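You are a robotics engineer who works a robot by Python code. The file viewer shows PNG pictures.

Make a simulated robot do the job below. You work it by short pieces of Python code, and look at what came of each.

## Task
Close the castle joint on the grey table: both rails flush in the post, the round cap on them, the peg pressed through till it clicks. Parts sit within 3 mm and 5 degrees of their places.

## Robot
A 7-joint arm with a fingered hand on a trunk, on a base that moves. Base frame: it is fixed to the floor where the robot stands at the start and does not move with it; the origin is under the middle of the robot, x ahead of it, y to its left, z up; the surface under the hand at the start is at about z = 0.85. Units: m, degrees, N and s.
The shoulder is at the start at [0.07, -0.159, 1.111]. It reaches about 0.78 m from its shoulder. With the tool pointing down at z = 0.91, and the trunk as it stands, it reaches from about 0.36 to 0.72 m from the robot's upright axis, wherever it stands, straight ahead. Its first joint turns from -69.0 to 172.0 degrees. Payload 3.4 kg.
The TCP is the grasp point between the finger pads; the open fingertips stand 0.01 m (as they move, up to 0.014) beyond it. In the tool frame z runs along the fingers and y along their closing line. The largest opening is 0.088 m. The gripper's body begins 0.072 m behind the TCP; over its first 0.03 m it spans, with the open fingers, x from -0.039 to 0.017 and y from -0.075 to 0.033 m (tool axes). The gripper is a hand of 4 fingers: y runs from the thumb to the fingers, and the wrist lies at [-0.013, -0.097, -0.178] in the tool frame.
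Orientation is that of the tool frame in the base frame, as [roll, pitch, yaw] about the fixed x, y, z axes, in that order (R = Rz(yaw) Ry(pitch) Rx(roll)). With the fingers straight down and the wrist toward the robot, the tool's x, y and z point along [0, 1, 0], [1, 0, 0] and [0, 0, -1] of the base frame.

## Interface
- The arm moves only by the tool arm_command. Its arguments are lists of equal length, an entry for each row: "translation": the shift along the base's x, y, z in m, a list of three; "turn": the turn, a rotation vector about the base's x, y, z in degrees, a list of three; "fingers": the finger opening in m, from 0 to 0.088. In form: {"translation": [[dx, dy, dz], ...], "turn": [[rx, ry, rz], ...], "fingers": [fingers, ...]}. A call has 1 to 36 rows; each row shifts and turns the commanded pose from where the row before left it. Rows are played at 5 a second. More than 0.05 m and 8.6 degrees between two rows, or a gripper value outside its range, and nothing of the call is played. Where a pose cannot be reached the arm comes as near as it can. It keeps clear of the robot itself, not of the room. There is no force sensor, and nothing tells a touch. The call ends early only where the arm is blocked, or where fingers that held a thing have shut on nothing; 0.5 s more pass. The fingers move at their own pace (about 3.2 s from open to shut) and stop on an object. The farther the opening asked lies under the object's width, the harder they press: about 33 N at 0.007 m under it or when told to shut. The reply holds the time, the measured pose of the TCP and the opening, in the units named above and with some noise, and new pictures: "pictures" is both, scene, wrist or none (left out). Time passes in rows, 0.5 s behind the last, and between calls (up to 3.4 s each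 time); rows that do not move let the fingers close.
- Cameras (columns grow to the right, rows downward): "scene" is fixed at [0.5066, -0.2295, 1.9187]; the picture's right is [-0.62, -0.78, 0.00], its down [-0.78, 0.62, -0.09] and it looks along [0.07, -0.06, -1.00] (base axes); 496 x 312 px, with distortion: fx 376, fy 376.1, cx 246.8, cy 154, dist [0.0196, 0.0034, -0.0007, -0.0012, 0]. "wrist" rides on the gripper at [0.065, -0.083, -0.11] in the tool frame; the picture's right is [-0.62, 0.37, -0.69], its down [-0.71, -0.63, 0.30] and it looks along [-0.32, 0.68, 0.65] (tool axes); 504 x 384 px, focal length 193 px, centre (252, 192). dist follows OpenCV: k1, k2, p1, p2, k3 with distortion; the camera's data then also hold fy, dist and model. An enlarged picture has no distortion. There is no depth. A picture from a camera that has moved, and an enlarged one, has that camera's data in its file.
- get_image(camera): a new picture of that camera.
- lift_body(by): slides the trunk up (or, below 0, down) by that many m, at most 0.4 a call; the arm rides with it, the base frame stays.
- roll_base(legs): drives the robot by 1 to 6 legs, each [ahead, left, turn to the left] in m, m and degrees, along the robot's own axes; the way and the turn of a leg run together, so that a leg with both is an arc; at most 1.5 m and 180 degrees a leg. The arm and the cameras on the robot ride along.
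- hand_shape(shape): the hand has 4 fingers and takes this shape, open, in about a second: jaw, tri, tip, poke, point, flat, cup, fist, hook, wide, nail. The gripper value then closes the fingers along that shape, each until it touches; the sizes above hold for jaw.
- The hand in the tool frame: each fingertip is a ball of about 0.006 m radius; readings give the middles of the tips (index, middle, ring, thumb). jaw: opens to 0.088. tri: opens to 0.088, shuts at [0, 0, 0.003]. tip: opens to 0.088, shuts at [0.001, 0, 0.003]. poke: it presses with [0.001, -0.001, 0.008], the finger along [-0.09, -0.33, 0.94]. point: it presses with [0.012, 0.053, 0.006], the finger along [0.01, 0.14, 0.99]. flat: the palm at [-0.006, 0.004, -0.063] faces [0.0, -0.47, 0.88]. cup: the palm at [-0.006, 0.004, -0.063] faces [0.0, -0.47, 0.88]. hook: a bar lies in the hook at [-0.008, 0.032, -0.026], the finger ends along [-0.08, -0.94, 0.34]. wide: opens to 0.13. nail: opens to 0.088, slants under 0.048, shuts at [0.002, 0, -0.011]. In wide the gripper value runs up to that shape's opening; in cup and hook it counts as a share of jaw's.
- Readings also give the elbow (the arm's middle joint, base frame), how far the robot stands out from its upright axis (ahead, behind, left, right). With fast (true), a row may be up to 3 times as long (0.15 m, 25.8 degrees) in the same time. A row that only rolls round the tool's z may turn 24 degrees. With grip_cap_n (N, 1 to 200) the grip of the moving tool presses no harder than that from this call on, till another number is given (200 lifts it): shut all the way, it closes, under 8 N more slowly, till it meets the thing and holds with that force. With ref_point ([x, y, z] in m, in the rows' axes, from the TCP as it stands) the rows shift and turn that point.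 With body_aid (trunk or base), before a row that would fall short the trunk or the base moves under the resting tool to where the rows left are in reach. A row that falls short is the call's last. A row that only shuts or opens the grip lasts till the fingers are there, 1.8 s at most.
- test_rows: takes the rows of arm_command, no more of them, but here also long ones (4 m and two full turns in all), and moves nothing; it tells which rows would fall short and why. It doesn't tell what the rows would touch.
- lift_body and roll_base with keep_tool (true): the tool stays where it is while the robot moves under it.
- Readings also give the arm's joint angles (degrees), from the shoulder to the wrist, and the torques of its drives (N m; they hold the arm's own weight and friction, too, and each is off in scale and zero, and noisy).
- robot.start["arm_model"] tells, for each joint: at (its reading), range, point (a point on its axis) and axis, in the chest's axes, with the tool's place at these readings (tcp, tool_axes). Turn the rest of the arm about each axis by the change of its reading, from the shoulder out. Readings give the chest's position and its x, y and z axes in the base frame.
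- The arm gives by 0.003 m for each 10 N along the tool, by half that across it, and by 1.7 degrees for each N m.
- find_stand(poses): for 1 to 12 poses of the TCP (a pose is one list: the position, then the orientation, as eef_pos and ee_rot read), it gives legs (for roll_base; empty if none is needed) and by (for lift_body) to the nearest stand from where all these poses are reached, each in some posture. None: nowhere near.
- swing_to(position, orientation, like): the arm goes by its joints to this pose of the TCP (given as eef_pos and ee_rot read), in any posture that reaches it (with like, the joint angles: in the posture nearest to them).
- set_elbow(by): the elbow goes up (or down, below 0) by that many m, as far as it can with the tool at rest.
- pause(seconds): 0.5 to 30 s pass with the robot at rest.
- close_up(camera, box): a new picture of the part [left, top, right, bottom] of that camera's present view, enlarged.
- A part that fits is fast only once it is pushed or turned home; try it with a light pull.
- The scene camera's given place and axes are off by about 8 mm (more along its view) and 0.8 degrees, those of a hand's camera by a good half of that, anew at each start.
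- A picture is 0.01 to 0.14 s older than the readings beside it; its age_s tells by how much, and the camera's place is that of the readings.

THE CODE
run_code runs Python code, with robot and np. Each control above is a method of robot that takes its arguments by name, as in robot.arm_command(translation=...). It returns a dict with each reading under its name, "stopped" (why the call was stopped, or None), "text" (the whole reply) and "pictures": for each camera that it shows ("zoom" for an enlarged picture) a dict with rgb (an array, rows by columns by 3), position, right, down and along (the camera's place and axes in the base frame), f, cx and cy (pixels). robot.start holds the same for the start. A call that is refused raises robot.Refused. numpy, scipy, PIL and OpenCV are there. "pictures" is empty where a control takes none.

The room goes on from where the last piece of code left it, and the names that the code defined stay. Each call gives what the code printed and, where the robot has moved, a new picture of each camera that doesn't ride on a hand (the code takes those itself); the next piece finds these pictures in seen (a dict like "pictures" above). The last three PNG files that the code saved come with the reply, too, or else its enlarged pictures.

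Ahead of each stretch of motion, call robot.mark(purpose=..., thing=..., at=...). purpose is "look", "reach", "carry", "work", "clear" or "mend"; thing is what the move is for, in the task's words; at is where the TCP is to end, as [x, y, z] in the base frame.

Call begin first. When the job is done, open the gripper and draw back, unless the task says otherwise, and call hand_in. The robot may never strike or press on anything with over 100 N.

Request:
begin()

```text
The code runs in /workdir/runs/start0.
time_s: 0.0
eef_pos: [0.5389, -0.1097, 1.113]
ee_rot: [-179.9, -0.1, 89.9]
opening: 0.0876
shape: jaw
fingertips: [[0.0049, 0.0491, 0.0022], [-0.009, 0.0497, 0.0031], [-0.0234, 0.05, 0.0004], [0.0011, -0.0502, 0.0012]]
joint angles: [144.6, 38.3, 52.1, 99.2, 100.7, 61.9, -126.3]
joint torques: [12.42, -3.07, 6.24, -4.25, -0.27, -0.28, 0.01]
elbow: [0.2227, -0.3133, 1.2909]
trunk travel left (down, up): [-0.734, 0.106]
robot x, y, heading: [-0.0017, 0.0021, 0.1]
stands out: [0.602, 0.225, 0.225, 0.392]
chest position: [0.0009, -0.0004, 1.1114]
chest axes: [[1.0, 0.0, -0.0006], [0.0, 1.0, 0.0012], [0.0006, -0.0012, 1.0]]
at 0 s; pictures: scene
```

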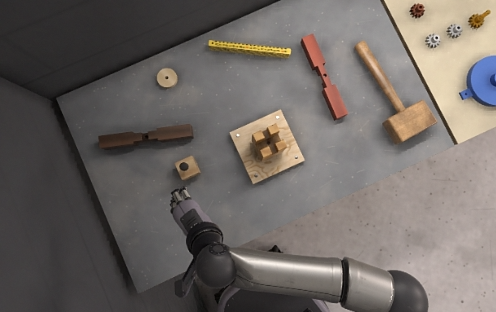

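```python
print(robot.start.keys())
print(robot.start['text'])
print(robot.start['arm_model'])
from PIL import Image
def save(p,name,scale=1):
    im=Image.fromarray(np.asarray(p['rgb']).astype(np.uint8))
    if scale!=1: im=im.resize((int(im.width*scale),int(im.height*scale)),Image.LANCZOS)
    im.save(name)
r=robot.get_image(camera='scene'); S0=r['pictures']['scene']
print({k:v for k,v in S0.items() if k!='rgb'})
save(S0,'s0.png',3)
r=robot.get_image(camera='wrist'); W0=r['pictures']['wrist']
print({k:v for k,v in W0.items() if k!='rgb'})
save(W0,'w0.png',2)
```

```text
dict_keys(['stopped', 'text', 'time_s', 'eef_pos', 'ee_rot', 'opening', 'shape', 'fingertips', 'joint angles', 'joint torques', 'elbow', 'trunk travel left (down, up)', 'robot x, y, heading', 'stands out', 'chest position', 'chest axes', 'pictures', 'arm_model'])
time_s: 0.0
eef_pos: [0.5389, -0.1097, 1.113]
ee_rot: [-179.9, -0.1, 89.9]
opening: 0.0876
shape: jaw
fingertips: [[0.0049, 0.0491, 0.0022], [-0.009, 0.0497, 0.0031], [-0.0234, 0.05, 0.0004], [0.0011, -0.0502, 0.0012]]
joint angles: [144.6, 38.3, 52.1, 99.2, 100.7, 61.9, -126.3]
joint torques: [12.42, -3.07, 6.24, -4.25, -0.27, -0.28, 0.01]
elbow: [0.2227, -0.3133, 1.2909]
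trunk travel left (down, up): [-0.734, 0.106]
robot x, y, heading: [-0.0017, 0.0021, 0.1]
stands out: [0.602, 0.225, 0.225, 0.392]
chest position: [0.0009, -0.0004, 1.1114]
chest axes: [[1.0, 0.0, -0.0006], [0.0, 1.0, 0.0012], [0.0006, -0.0012, 1.0]]
{'at': [144.61, 38.26, 52.06, 99.22, 100.72, 61.93, -126.34], 'range': [[-66.0, 170.0], [-23.0, 147.0], [-147.0, 147.0], [2.0, 144.0], [-164.0, 164.0], [-115.0, 115.0], [-172.0, 172.0]], 'point': [[0.0694, -0.0909, 0.0004], [0.0694, -0.1575, 0.0005], [0.1075, -0.2094, 0.0543], [0.2188, -0.3128, 0.181], [0.3008, -0.261, 0.1935], [0.4402, -0.1198, 0.1813], [0.4733, -0.1198, 0.1374]], 'axis': [[0.0, -1.0, 0.0012], [0.8156, -0.0007, -0.5786], [0.4543, -0.6185, 0.6411], [-0.4229, 0.4837, 0.7663], [0.7011, 0.7104, -0.0614], [-0.6428, 0.5923, -0.4858], [0.6023, -0.0011, -0.7983]], 'slides': [False, False, False, False, False, False, False], 'tcp': [0.5372, -0.1074, 0.0036], 'tool_axes': [[0.0004, 1.0, -0.0011], [1.0, -0.0004, 0.0006], [0.0006, -0.0011, -1.0]]}
{'position': array([ 0.5066, -0.2295,  1.9187]), 'right': array([-0.6199, -0.7847,  0.    ]), 'down': array([-0.7813,  0.6172, -0.0928]), 'along': array([ 0.0728, -0.0575, -0.9957]), 'f': 376.0, 'cx': 246.8, 'cy': 154.0, 'fy': 376.1, 'dist': array([ 0.0196,  0.0034, -0.0007, -0.0012,  0.    ]), 'model': 'radial', 'age_s': 0.059}
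{'position': array([ 0.4559, -0.0442,  1.2235]), 'right': array([ 0.3684, -0.6205,  0.6922]), 'down': array([-0.6301, -0.7142, -0.3049]), 'along': array([ 0.6836, -0.3238, -0.6541]), 'f': 193.2, 'cx': 252.0, 'cy': 192.0, 'age_s': 0.031}
at 0 s; pictures: s0.png, w0.png
```

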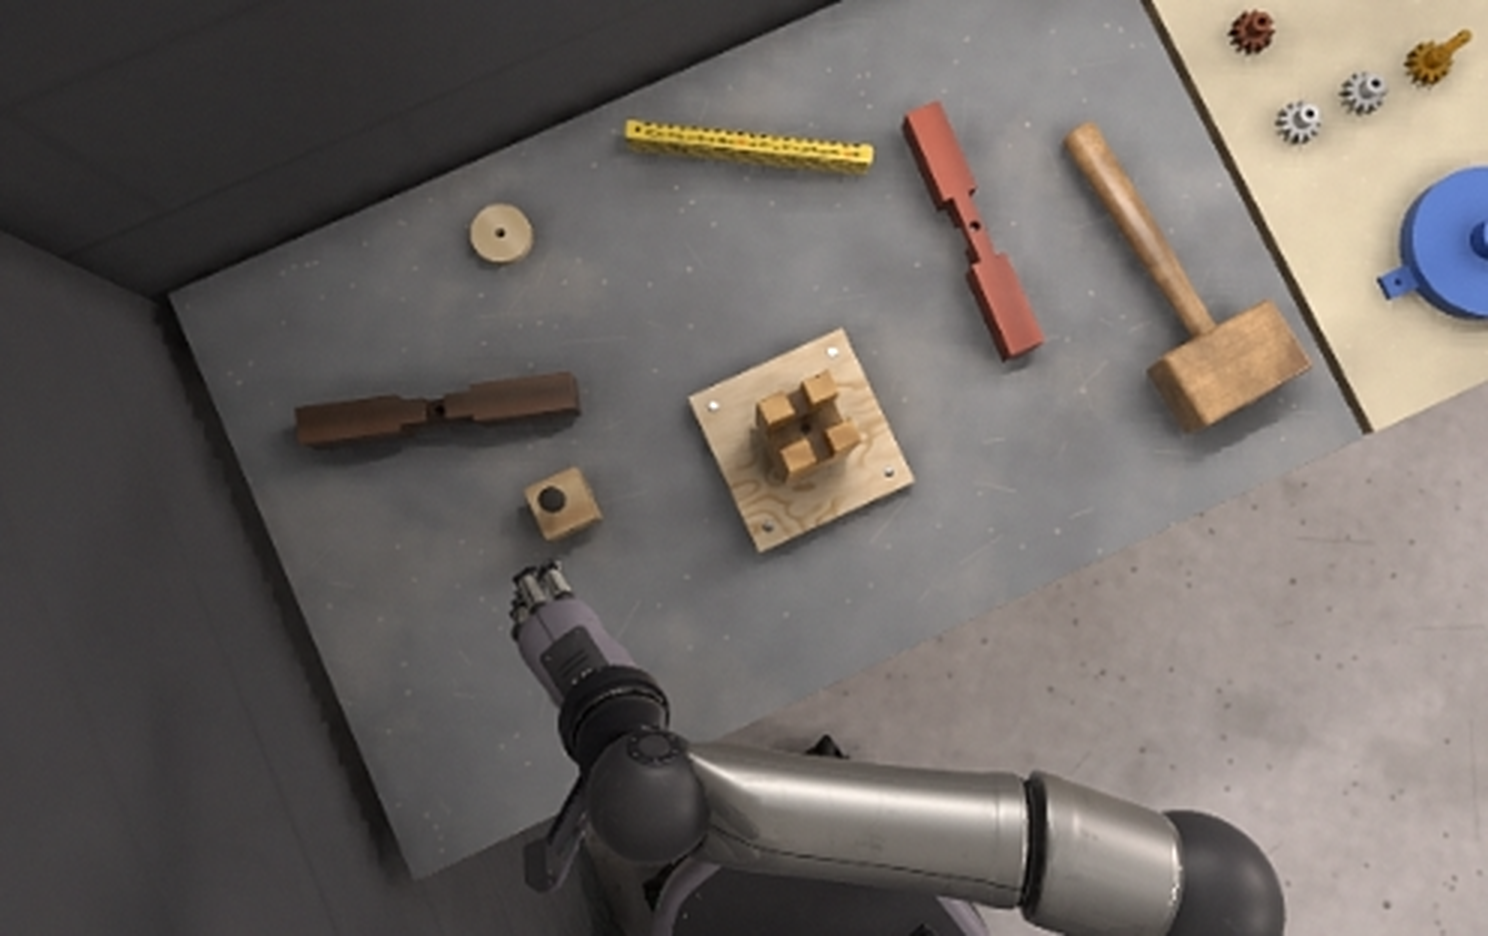

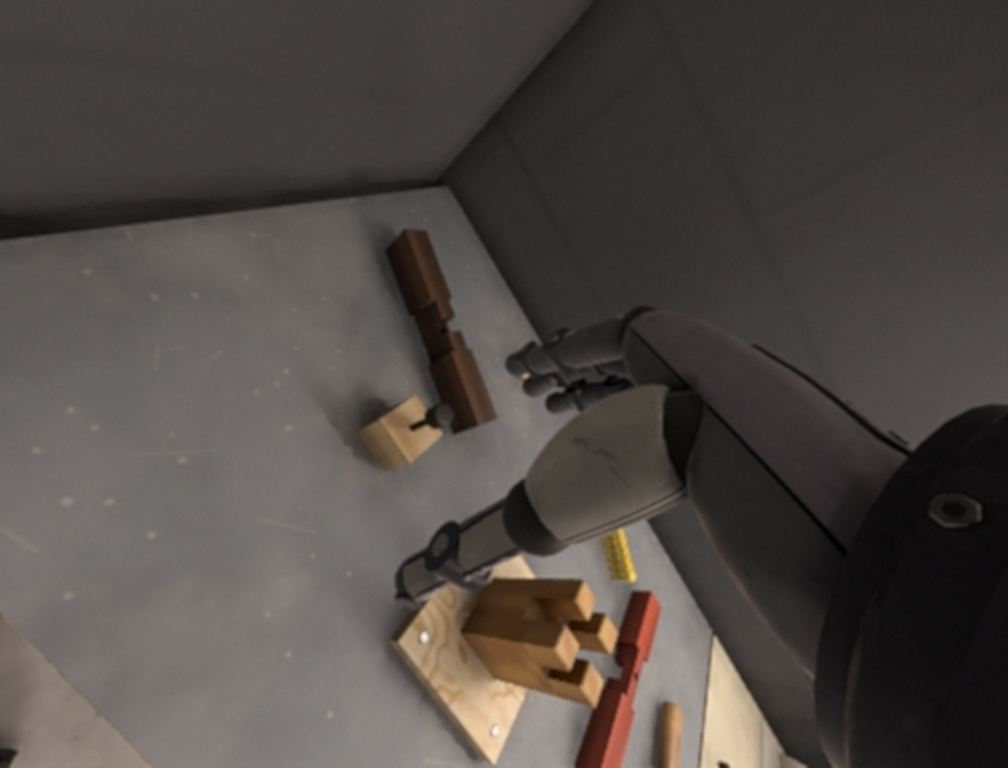

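```python
Z={}
def zoom(cam,box,name):
    r=robot.close_up(camera=cam,box=box); p=r['pictures']['zoom']; Z[name]=p; save(p,name+'.png')
    print(name,p['rgb'].shape,{k:v for k,v in p.items() if k!='rgb'})
    return p
zoom('scene',[222,102,312,190],'post')
zoom('scene',[92,105,202,175],'dark')
zoom('scene',[275,25,375,125],'red')
```

```text
post (312, 496, 3) {'position': array([ 0.5066, -0.2295,  1.9187]), 'right': array([-0.6199, -0.7847,  0.    ]), 'down': array([-0.7813,  0.6172, -0.0928]), 'along': array([ 0.0728, -0.0575, -0.9957]), 'f': 1332.0, 'cx': 176.3, 'cy': 184.1, 'age_s': 0.059}
dark (312, 496, 3) {'position': array([ 0.5066, -0.2295,  1.9187]), 'right': array([-0.6199, -0.7847,  0.    ]), 'down': array([-0.7813,  0.6172, -0.0928]), 'along': array([ 0.0728, -0.0575, -0.9957]), 'f': 1677.5, 'cx': 691.4, 'cy': 218.0, 'age_s': 0.059}
red (312, 496, 3) {'position': array([ 0.5066, -0.2295,  1.9187]), 'right': array([-0.6199, -0.7847,  0.    ]), 'down': array([-0.7813,  0.6172, -0.0928]), 'along': array([ 0.0728, -0.0575, -0.9957]), 'f': 1175.8, 'cx': 3.6, 'cy': 401.9, 'age_s': 0.059}
at 0 s; pictures: post.png, dark.png, red.png
```

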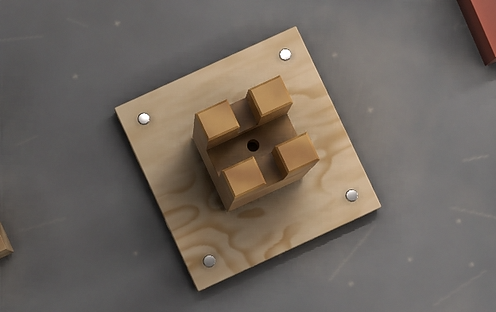

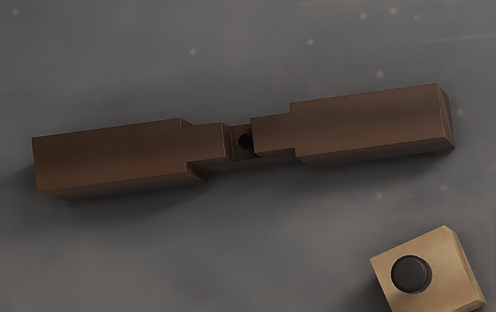

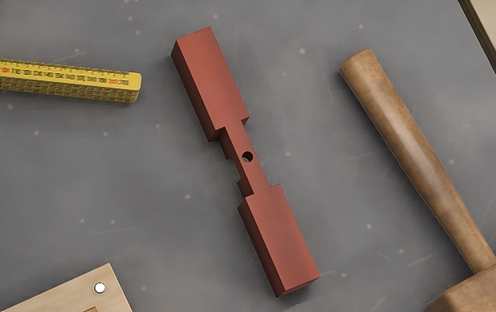

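```python
def zoom(cam,box,name,s=2):
    r=robot.close_up(camera=cam,box=box); p=r['pictures']['zoom']; Z[name]=p; save(p,name+'.png',s)
    print(name,p['rgb'].shape,p['f'],p['cx'],p['cy'])
    return p
def zc(cam,c,name,k=6,s=2):
    W,H=(496,312) if cam=='scene' else (504,384)
    w,h=W/k/2,H/k/2
    c=[min(max(c[0],w),W-w),min(max(c[1],h),H-h)]
    return zoom(cam,[c[0]-w,c[1]-h,c[0]+w,c[1]+h],name,s)
zc('scene',(268,143),'post6')
zc('scene',(187,167),'peg6')
zc('scene',(167,78),'cap6')
```

```text
post6 (312, 496, 3) 2254.1 120.6 221.4
peg6 (312, 496, 3) 2254.1 605.7 77.8
cap6 (312, 496, 3) 2254.1 724.7 610.0
at 0 s; pictures: post6.png, peg6.png, cap6.png
```

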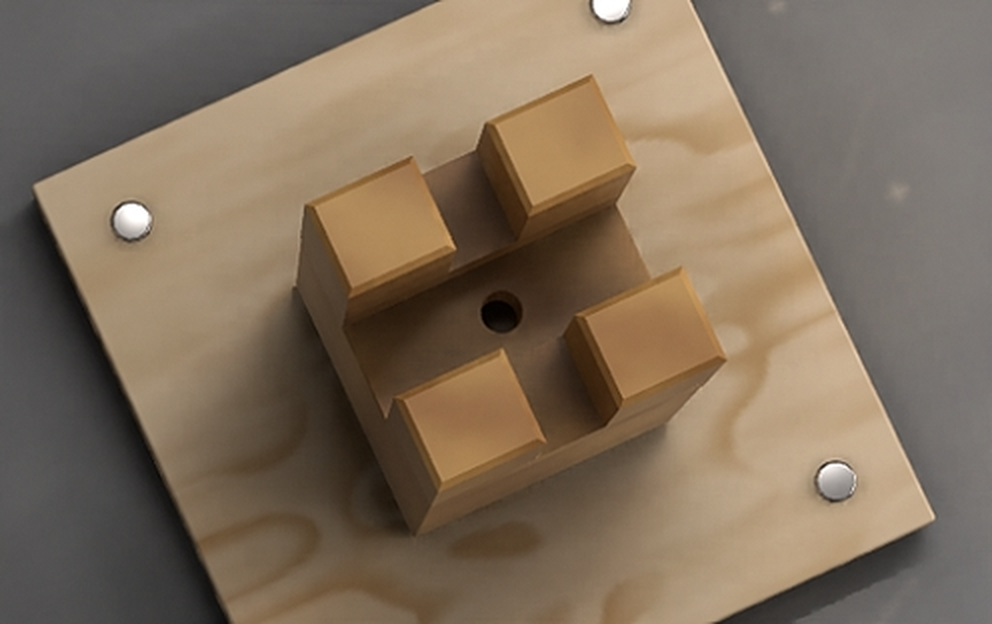

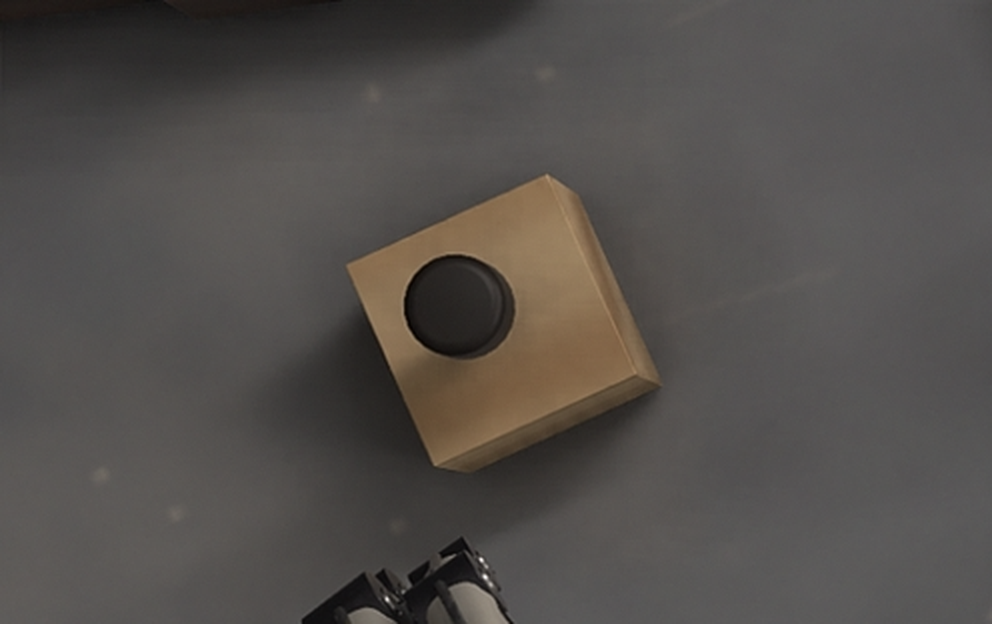

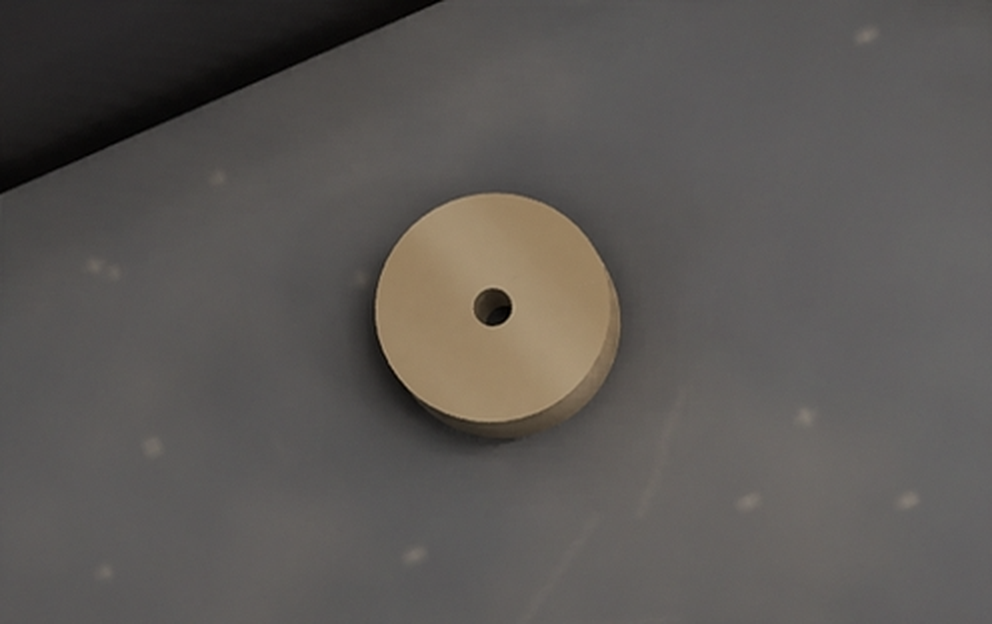

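```python
zc('wrist',(262,325),'wpost',3.3)
zc('wrist',(205,215),'wpeg',6)
zc('wrist',(222,165),'wdark',3.3)
```

```text
wpost (384, 504, 3) 637.4 219.0 -246.7
wpeg (384, 504, 3) 1159.4 534.0 54.0
wdark (384, 504, 3) 637.4 351.0 281.1
at 0 s; pictures: wpost.png, wpeg.png, wdark.png
```

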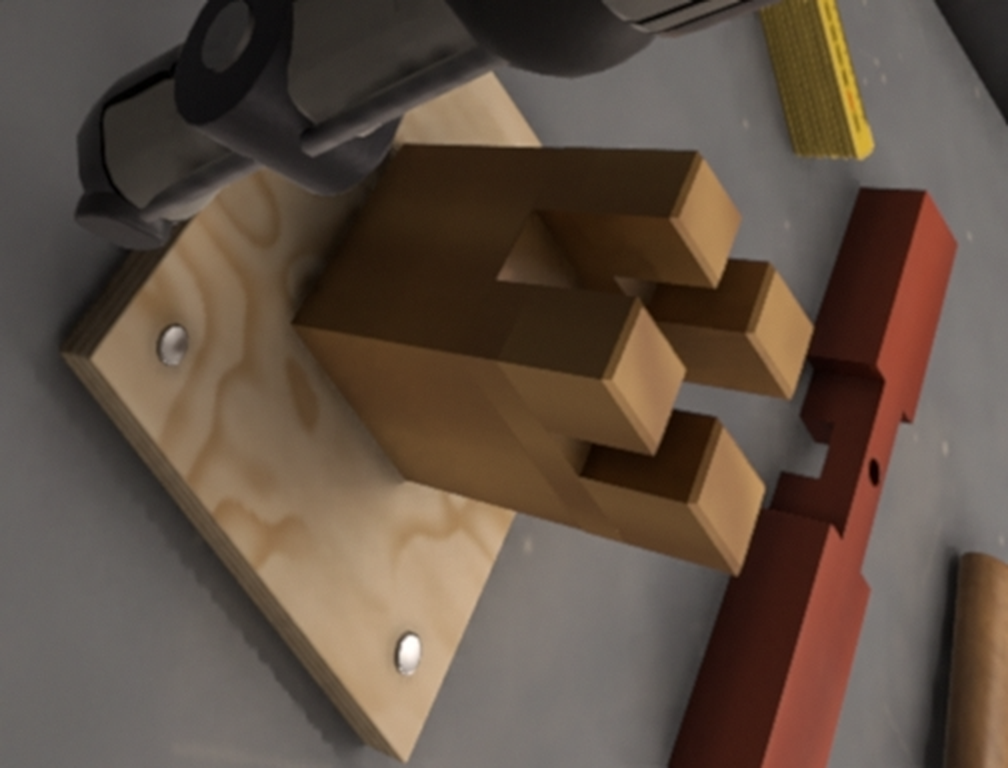

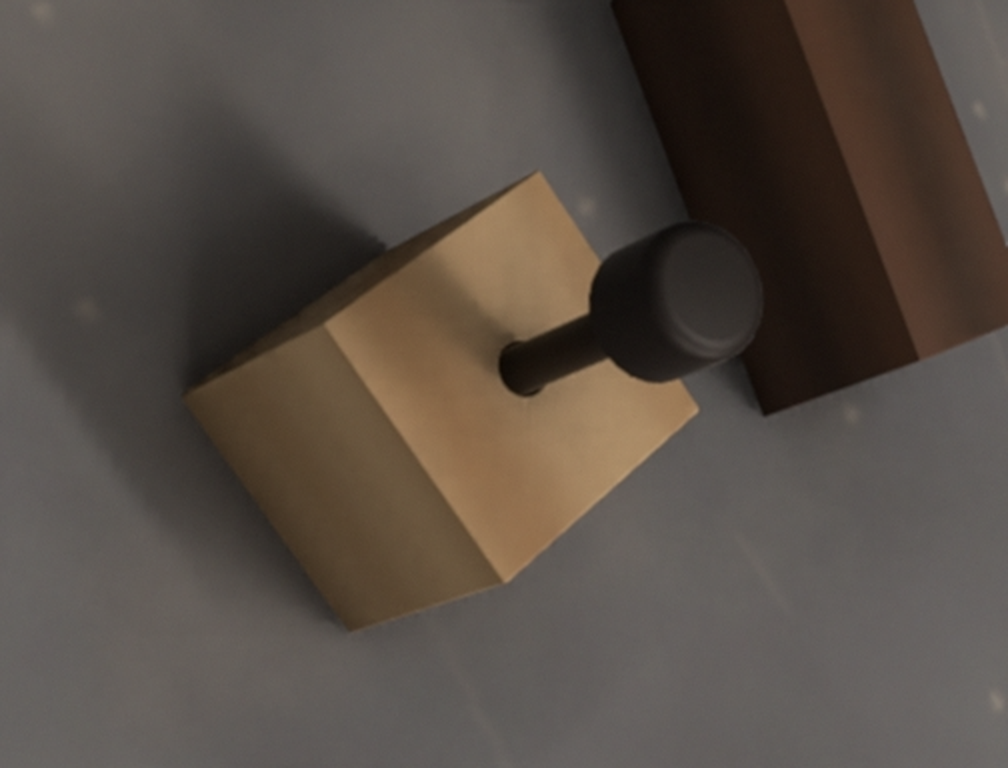

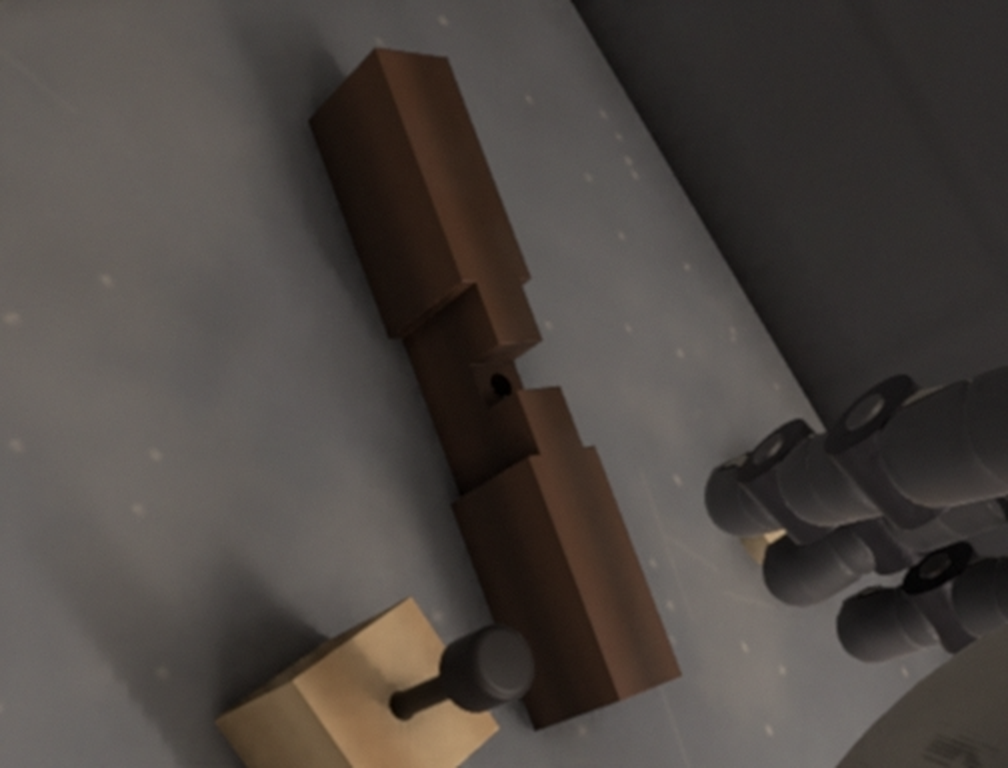

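```python
zc('scene',(125,140),'dark6a')
zc('scene',(165,135),'dark6b')
zc('scene',(315,55),'red6a')
```

```text
dark6a (312, 496, 3) 2257.7 976.2 239.3
dark6b (312, 496, 3) 2257.7 737.7 269.5
red6a (312, 496, 3) 2261.2 -161.6 749.1
at 0 s; pictures: dark6a.png, dark6b.png, red6a.png
```

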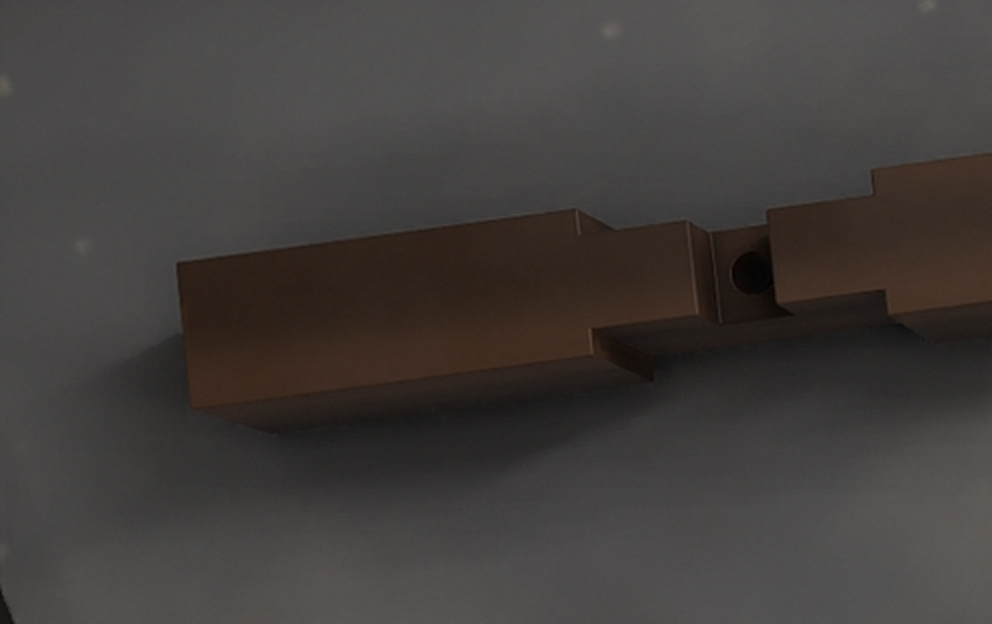

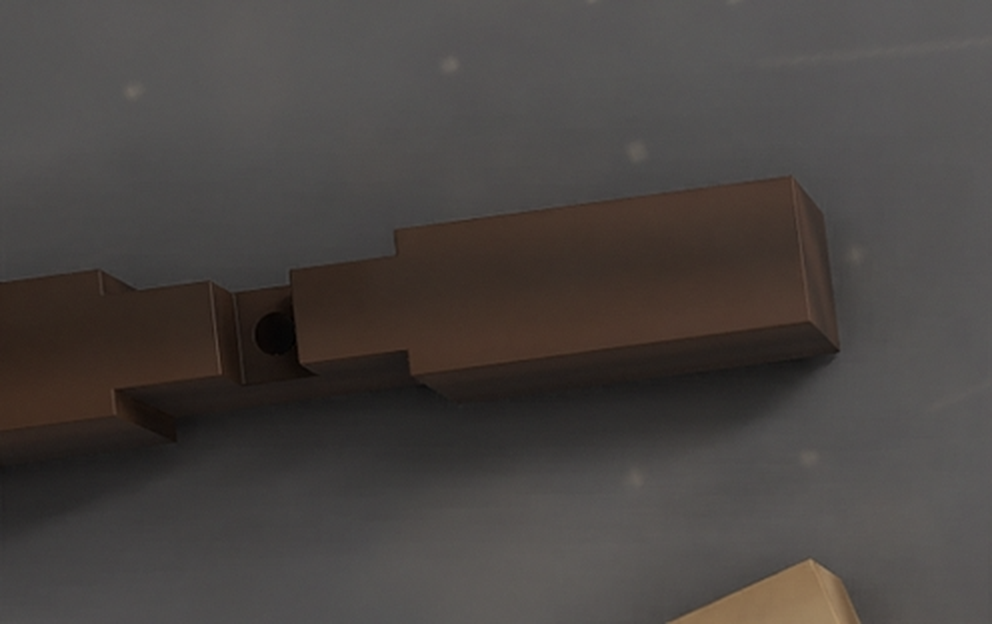

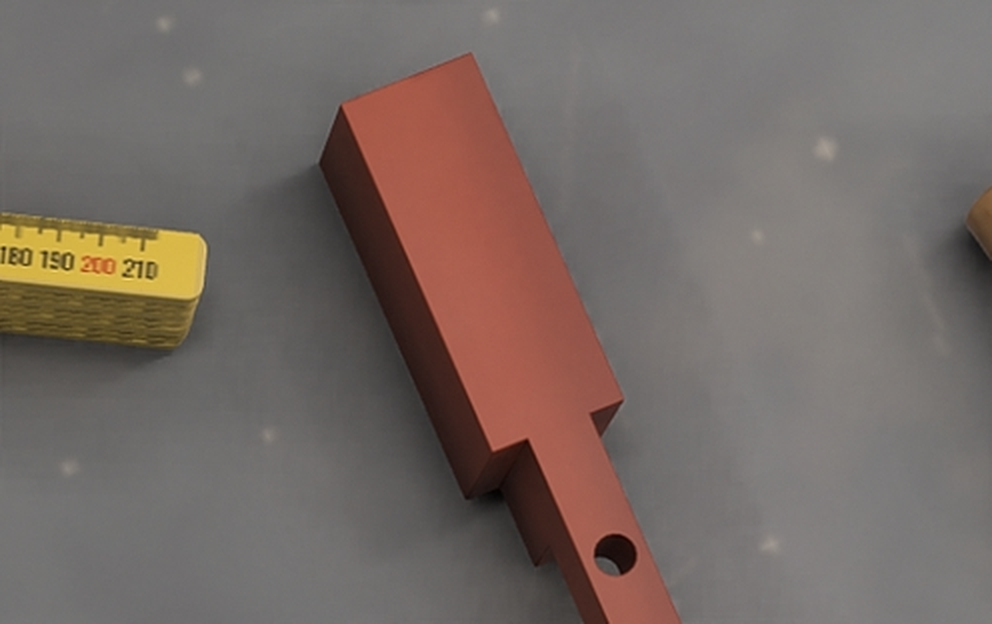

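```python
zc('scene',(332,97),'red6b')
zc('scene',(268,125),'plate6a')
zc('scene',(268,165),'plate6b')
```

```text
red6b (312, 496, 3) 2257.7 -263.1 497.2
plate6a (312, 496, 3) 2254.1 120.6 329.5
plate6b (312, 496, 3) 2250.6 120.8 89.8
at 0 s; pictures: red6b.png, plate6a.png, plate6b.png
```

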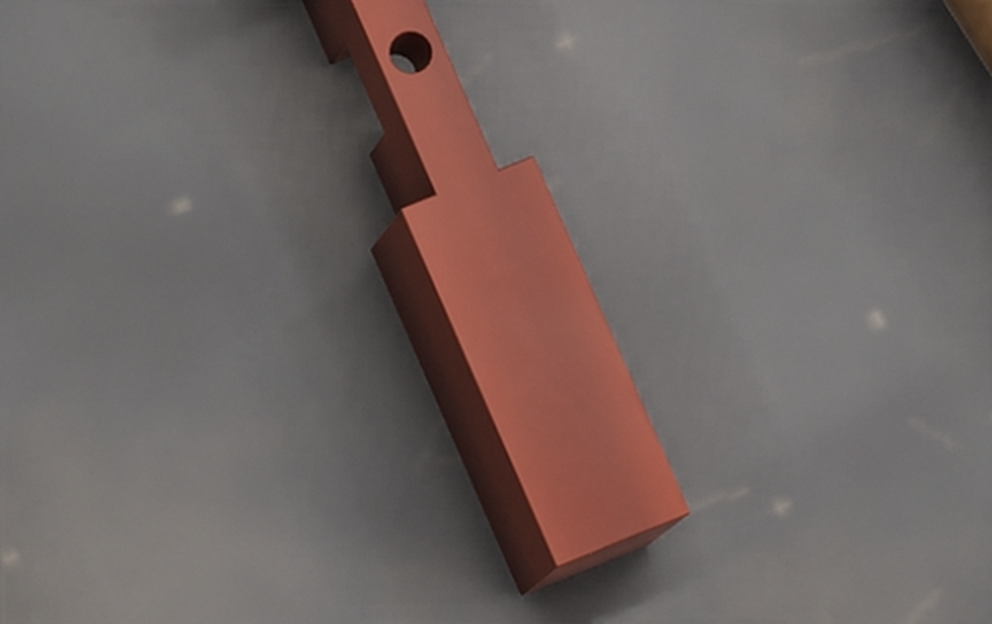

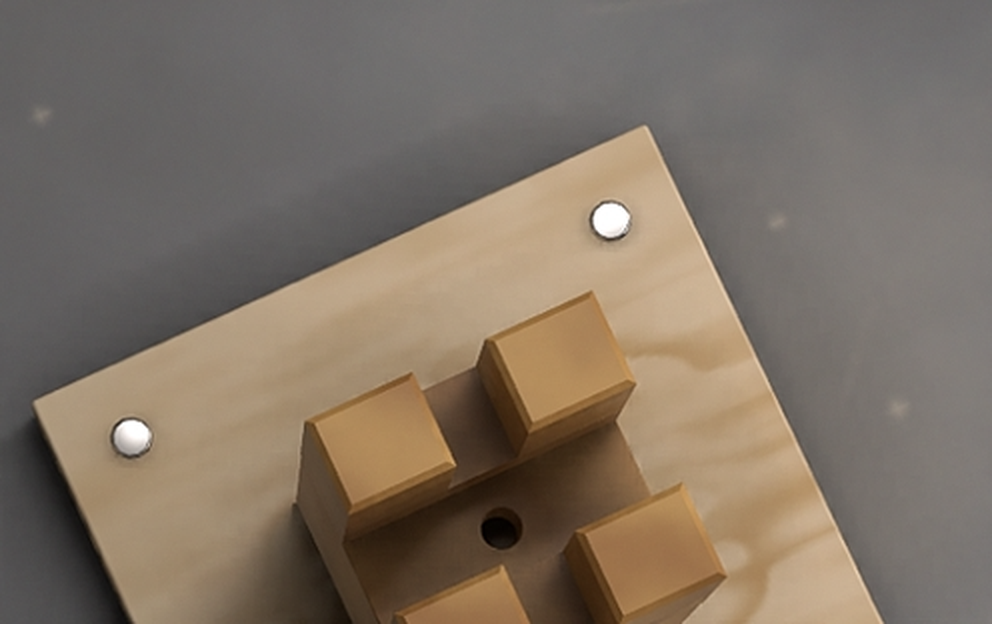

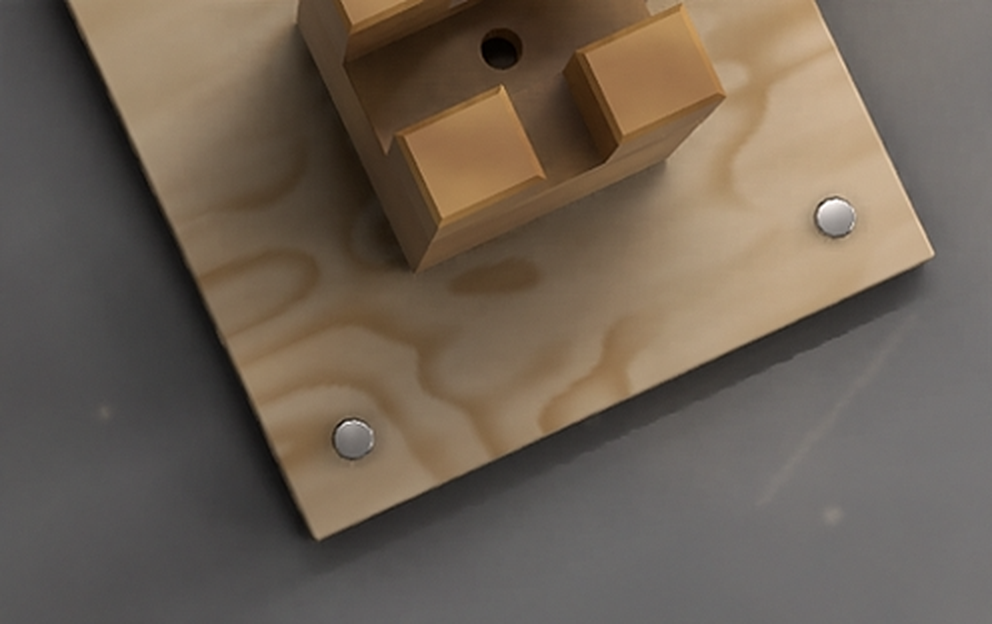

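```python
from scipy.spatial.transform import Rotation as Rot
from scipy.optimize import least_squares
import cv2
def camR(p):
    M=np.array([p['right'],p['down'],p['along']],float).T
    U,_,Vt=np.linalg.svd(M); return U@Vt
def ray(p,uv,s=2):
    d=camR(p)@np.array([(uv[0]/s-p['cx'])/p['f'],(uv[1]/s-p['cy'])/p['f'],1]); return np.array(p['position'],float),d/np.linalg.norm(d)
def onz(p,uv,z,s=2):
    o,d=ray(p,uv,s); return o+d*(z-o[2])/d[2]
def tri(obs):
    A=np.zeros((3,3));b=np.zeros(3);rs=[]
    for n,uv in obs:
        o,d=ray(Z[n],uv); M=np.eye(3)-np.outer(d,d);A+=M;b+=M@o;rs.append((o,M))
    x=np.linalg.solve(A,b); return x,[round(1000*np.linalg.norm(M@(x-o)),1) for o,M in rs]
np.set_printoptions(precision=4,suppress=True,linewidth=160)
for nm,o in dict(
 screw1=[('plate6b',(353,438)),('wpost',(173,344))],
 screw2=[('plate6b',(835,217)),('wpost',(408,653))],
 postbase=[('post6',(416,535)),('wpost',(295,322))],
 Dtop=[('post6',(439,491)),('wpost',(604,378))],
 Ctop=[('post6',(727,359)),('wpost',(737,576))],
 Atop=[('post6',(304,206)),('wpost',(697,151))],
 blk1=[('peg6',(435,465)),('wpeg',(327,321))],
 blk2=[('peg6',(637,374)),('wpeg',(505,582))],
 blk2b=[('peg6',(661,385)),('wpeg',(349,631))],
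 pegtop=[('peg6',(453,304)),('wpeg',(712,289))],
 d1=[('dark6a',(194,408)),('wdark',(377,48))],
 d2=[('dark6a',(177,263)),('wdark',(447,57))],
 d3=[('dark6b',(809,320)),('wdark',(617,699))],
 d3b=[('dark6b',(840,350)),('wdark',(536,730))],
 d4=[('dark6b',(792,176)),('wdark',(681,675))],
 rh=[('red6a',(615,554)),('wpost',(874,471))],
 r1=[('red6a',(342,105)),('wpost',(925,191))],
 r1b=[('red6a',(319,162)),('wpost',(861,188))],
 ).items(): print(nm,*tri(o))
print('cap',onz(Z['cap6'],(492,306),0.875))
for uv in [(138,293),(455,145),(56,98),(381,0)]: print('table',onz(S0,uv,0.85,1))
print('mallet',onz(S0,(410,122),0.9,1),onz(S0,(360,45),0.88,1))
```

```text
screw1 [ 0.5209 -0.2722  0.8813] [np.float64(1.3), np.float64(1.3)]
screw2 [ 0.493  -0.3917  0.879 ] [np.float64(2.5), np.float64(2.5)]
postbase [ 0.5425 -0.3072  0.8814] [np.float64(1.8), np.float64(1.8)]
Dtop [ 0.5428 -0.308   0.9958] [np.float64(1.8), np.float64(1.8)]
Ctop [ 0.5277 -0.3717  0.9947] [np.float64(2.1), np.float64(2.1)]
Atop [ 0.6058 -0.3231  0.9943] [np.float64(1.2), np.float64(1.2)]
blk1 [ 0.6327 -0.1096  0.9105] [np.float64(1.1), np.float64(1.1)]
blk2 [ 0.6211 -0.1569  0.9103] [np.float64(0.5), np.float64(0.5)]
blk2b [ 0.6209 -0.1564  0.8626] [np.float64(0.7), np.float64(0.7)]
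pegtop [ 0.6514 -0.1392  0.9593] [np.float64(1.0), np.float64(1.0)]
d1 [0.8403 0.0129 0.9016] [np.float64(1.4), np.float64(1.4)]
d2 [ 0.8699 -0.003   0.9003] [np.float64(1.1), np.float64(1.1)]
d3 [ 0.7135 -0.2005  0.9043] [np.float64(0.1), np.float64(0.1)]
d3b [ 0.7124 -0.2006  0.8595] [np.float64(0.0), np.float64(0.0)]
d4 [ 0.742  -0.2176  0.9049] [np.float64(0.0), np.float64(0.0)]
rh [ 0.6228 -0.5956  0.8922] [np.float64(3.5), np.float64(3.5)]
r1 [ 0.7459 -0.6144  0.8901] [np.float64(3.1), np.float64(3.1)]
r1b [ 0.7456 -0.6133  0.8574] [np.float64(2.9), np.float64(2.9)]
cap [ 0.8943 -0.2466  0.875 ]
table [0.4686 0.1832 0.85  ]
table [ 0.2358 -0.7747  0.85  ]
table [1.0549 0.0413 0.85  ]
table [ 0.6981 -0.8883  0.85  ]
mallet [ 0.3728 -0.6942  0.9   ] [ 0.6274 -0.7363  0.88  ]
at 0 s; pictures: none, as the robot has not moved
```

```python
# reading noise
P=[];Q=[];C=[];B=[]
for i in range(12):
    r=robot.get_image(camera='wrist'); p=r['pictures']['wrist']
    P.append(r.get('eef_pos'));Q.append(r.get('ee_rot'));C.append(np.r_[p['position'],p['along']]);B.append(r.get('robot x, y, heading'))
print(r.keys()); print(r['text'])
print(np.array(C))
print(P,Q,B)
print([ (n,Z[n]['position'],Z[n]['along']) for n in ['wpost','wpeg','wdark']])
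```

```text
dict_keys(['stopped', 'text', 'taken', 'pictures'])
taken
[[ 0.4559 -0.0442  1.2235  0.6836 -0.3238 -0.6541]
 [ 0.4559 -0.0442  1.2235  0.6836 -0.3238 -0.6541]
 [ 0.4559 -0.0442  1.2235  0.6836 -0.3238 -0.6541]
 [ 0.4559 -0.0442  1.2235  0.6836 -0.3238 -0.6541]
 [ 0.4559 -0.0442  1.2235  0.6836 -0.3238 -0.6541]
 [ 0.4559 -0.0442  1.2235  0.6836 -0.3238 -0.6541]
 [ 0.4559 -0.0442  1.2235  0.6836 -0.3238 -0.6541]
 [ 0.4559 -0.0442  1.2235  0.6836 -0.3238 -0.6541]
 [ 0.4559 -0.0442  1.2235  0.6836 -0.3238 -0.6541]
 [ 0.4559 -0.0442  1.2235  0.6836 -0.3238 -0.6541]
 [ 0.4559 -0.0442  1.2235  0.6836 -0.3238 -0.6541]
 [ 0.4559 -0.0442  1.2235  0.6836 -0.3238 -0.6541]]
[None, None, None, None, None, None, None, None, None, None, None, None] [None, None, None, None, None, None, None, None, None, None, None, None] [None, None, None, None, None, None, None, None, None, None, None, None]
[('wpost', array([ 0.4559, -0.0442,  1.2235]), array([ 0.6836, -0.3238, -0.6541])), ('wpeg', array([ 0.4559, -0.0442,  1.2235]), array([ 0.6836, -0.3238, -0.6541])), ('wdark', array([ 0.4559, -0.0442,  1.2235]), array([ 0.6836, -0.3238, -0.6541]))]
at 0 s; pictures: none, as the robot has not moved
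```

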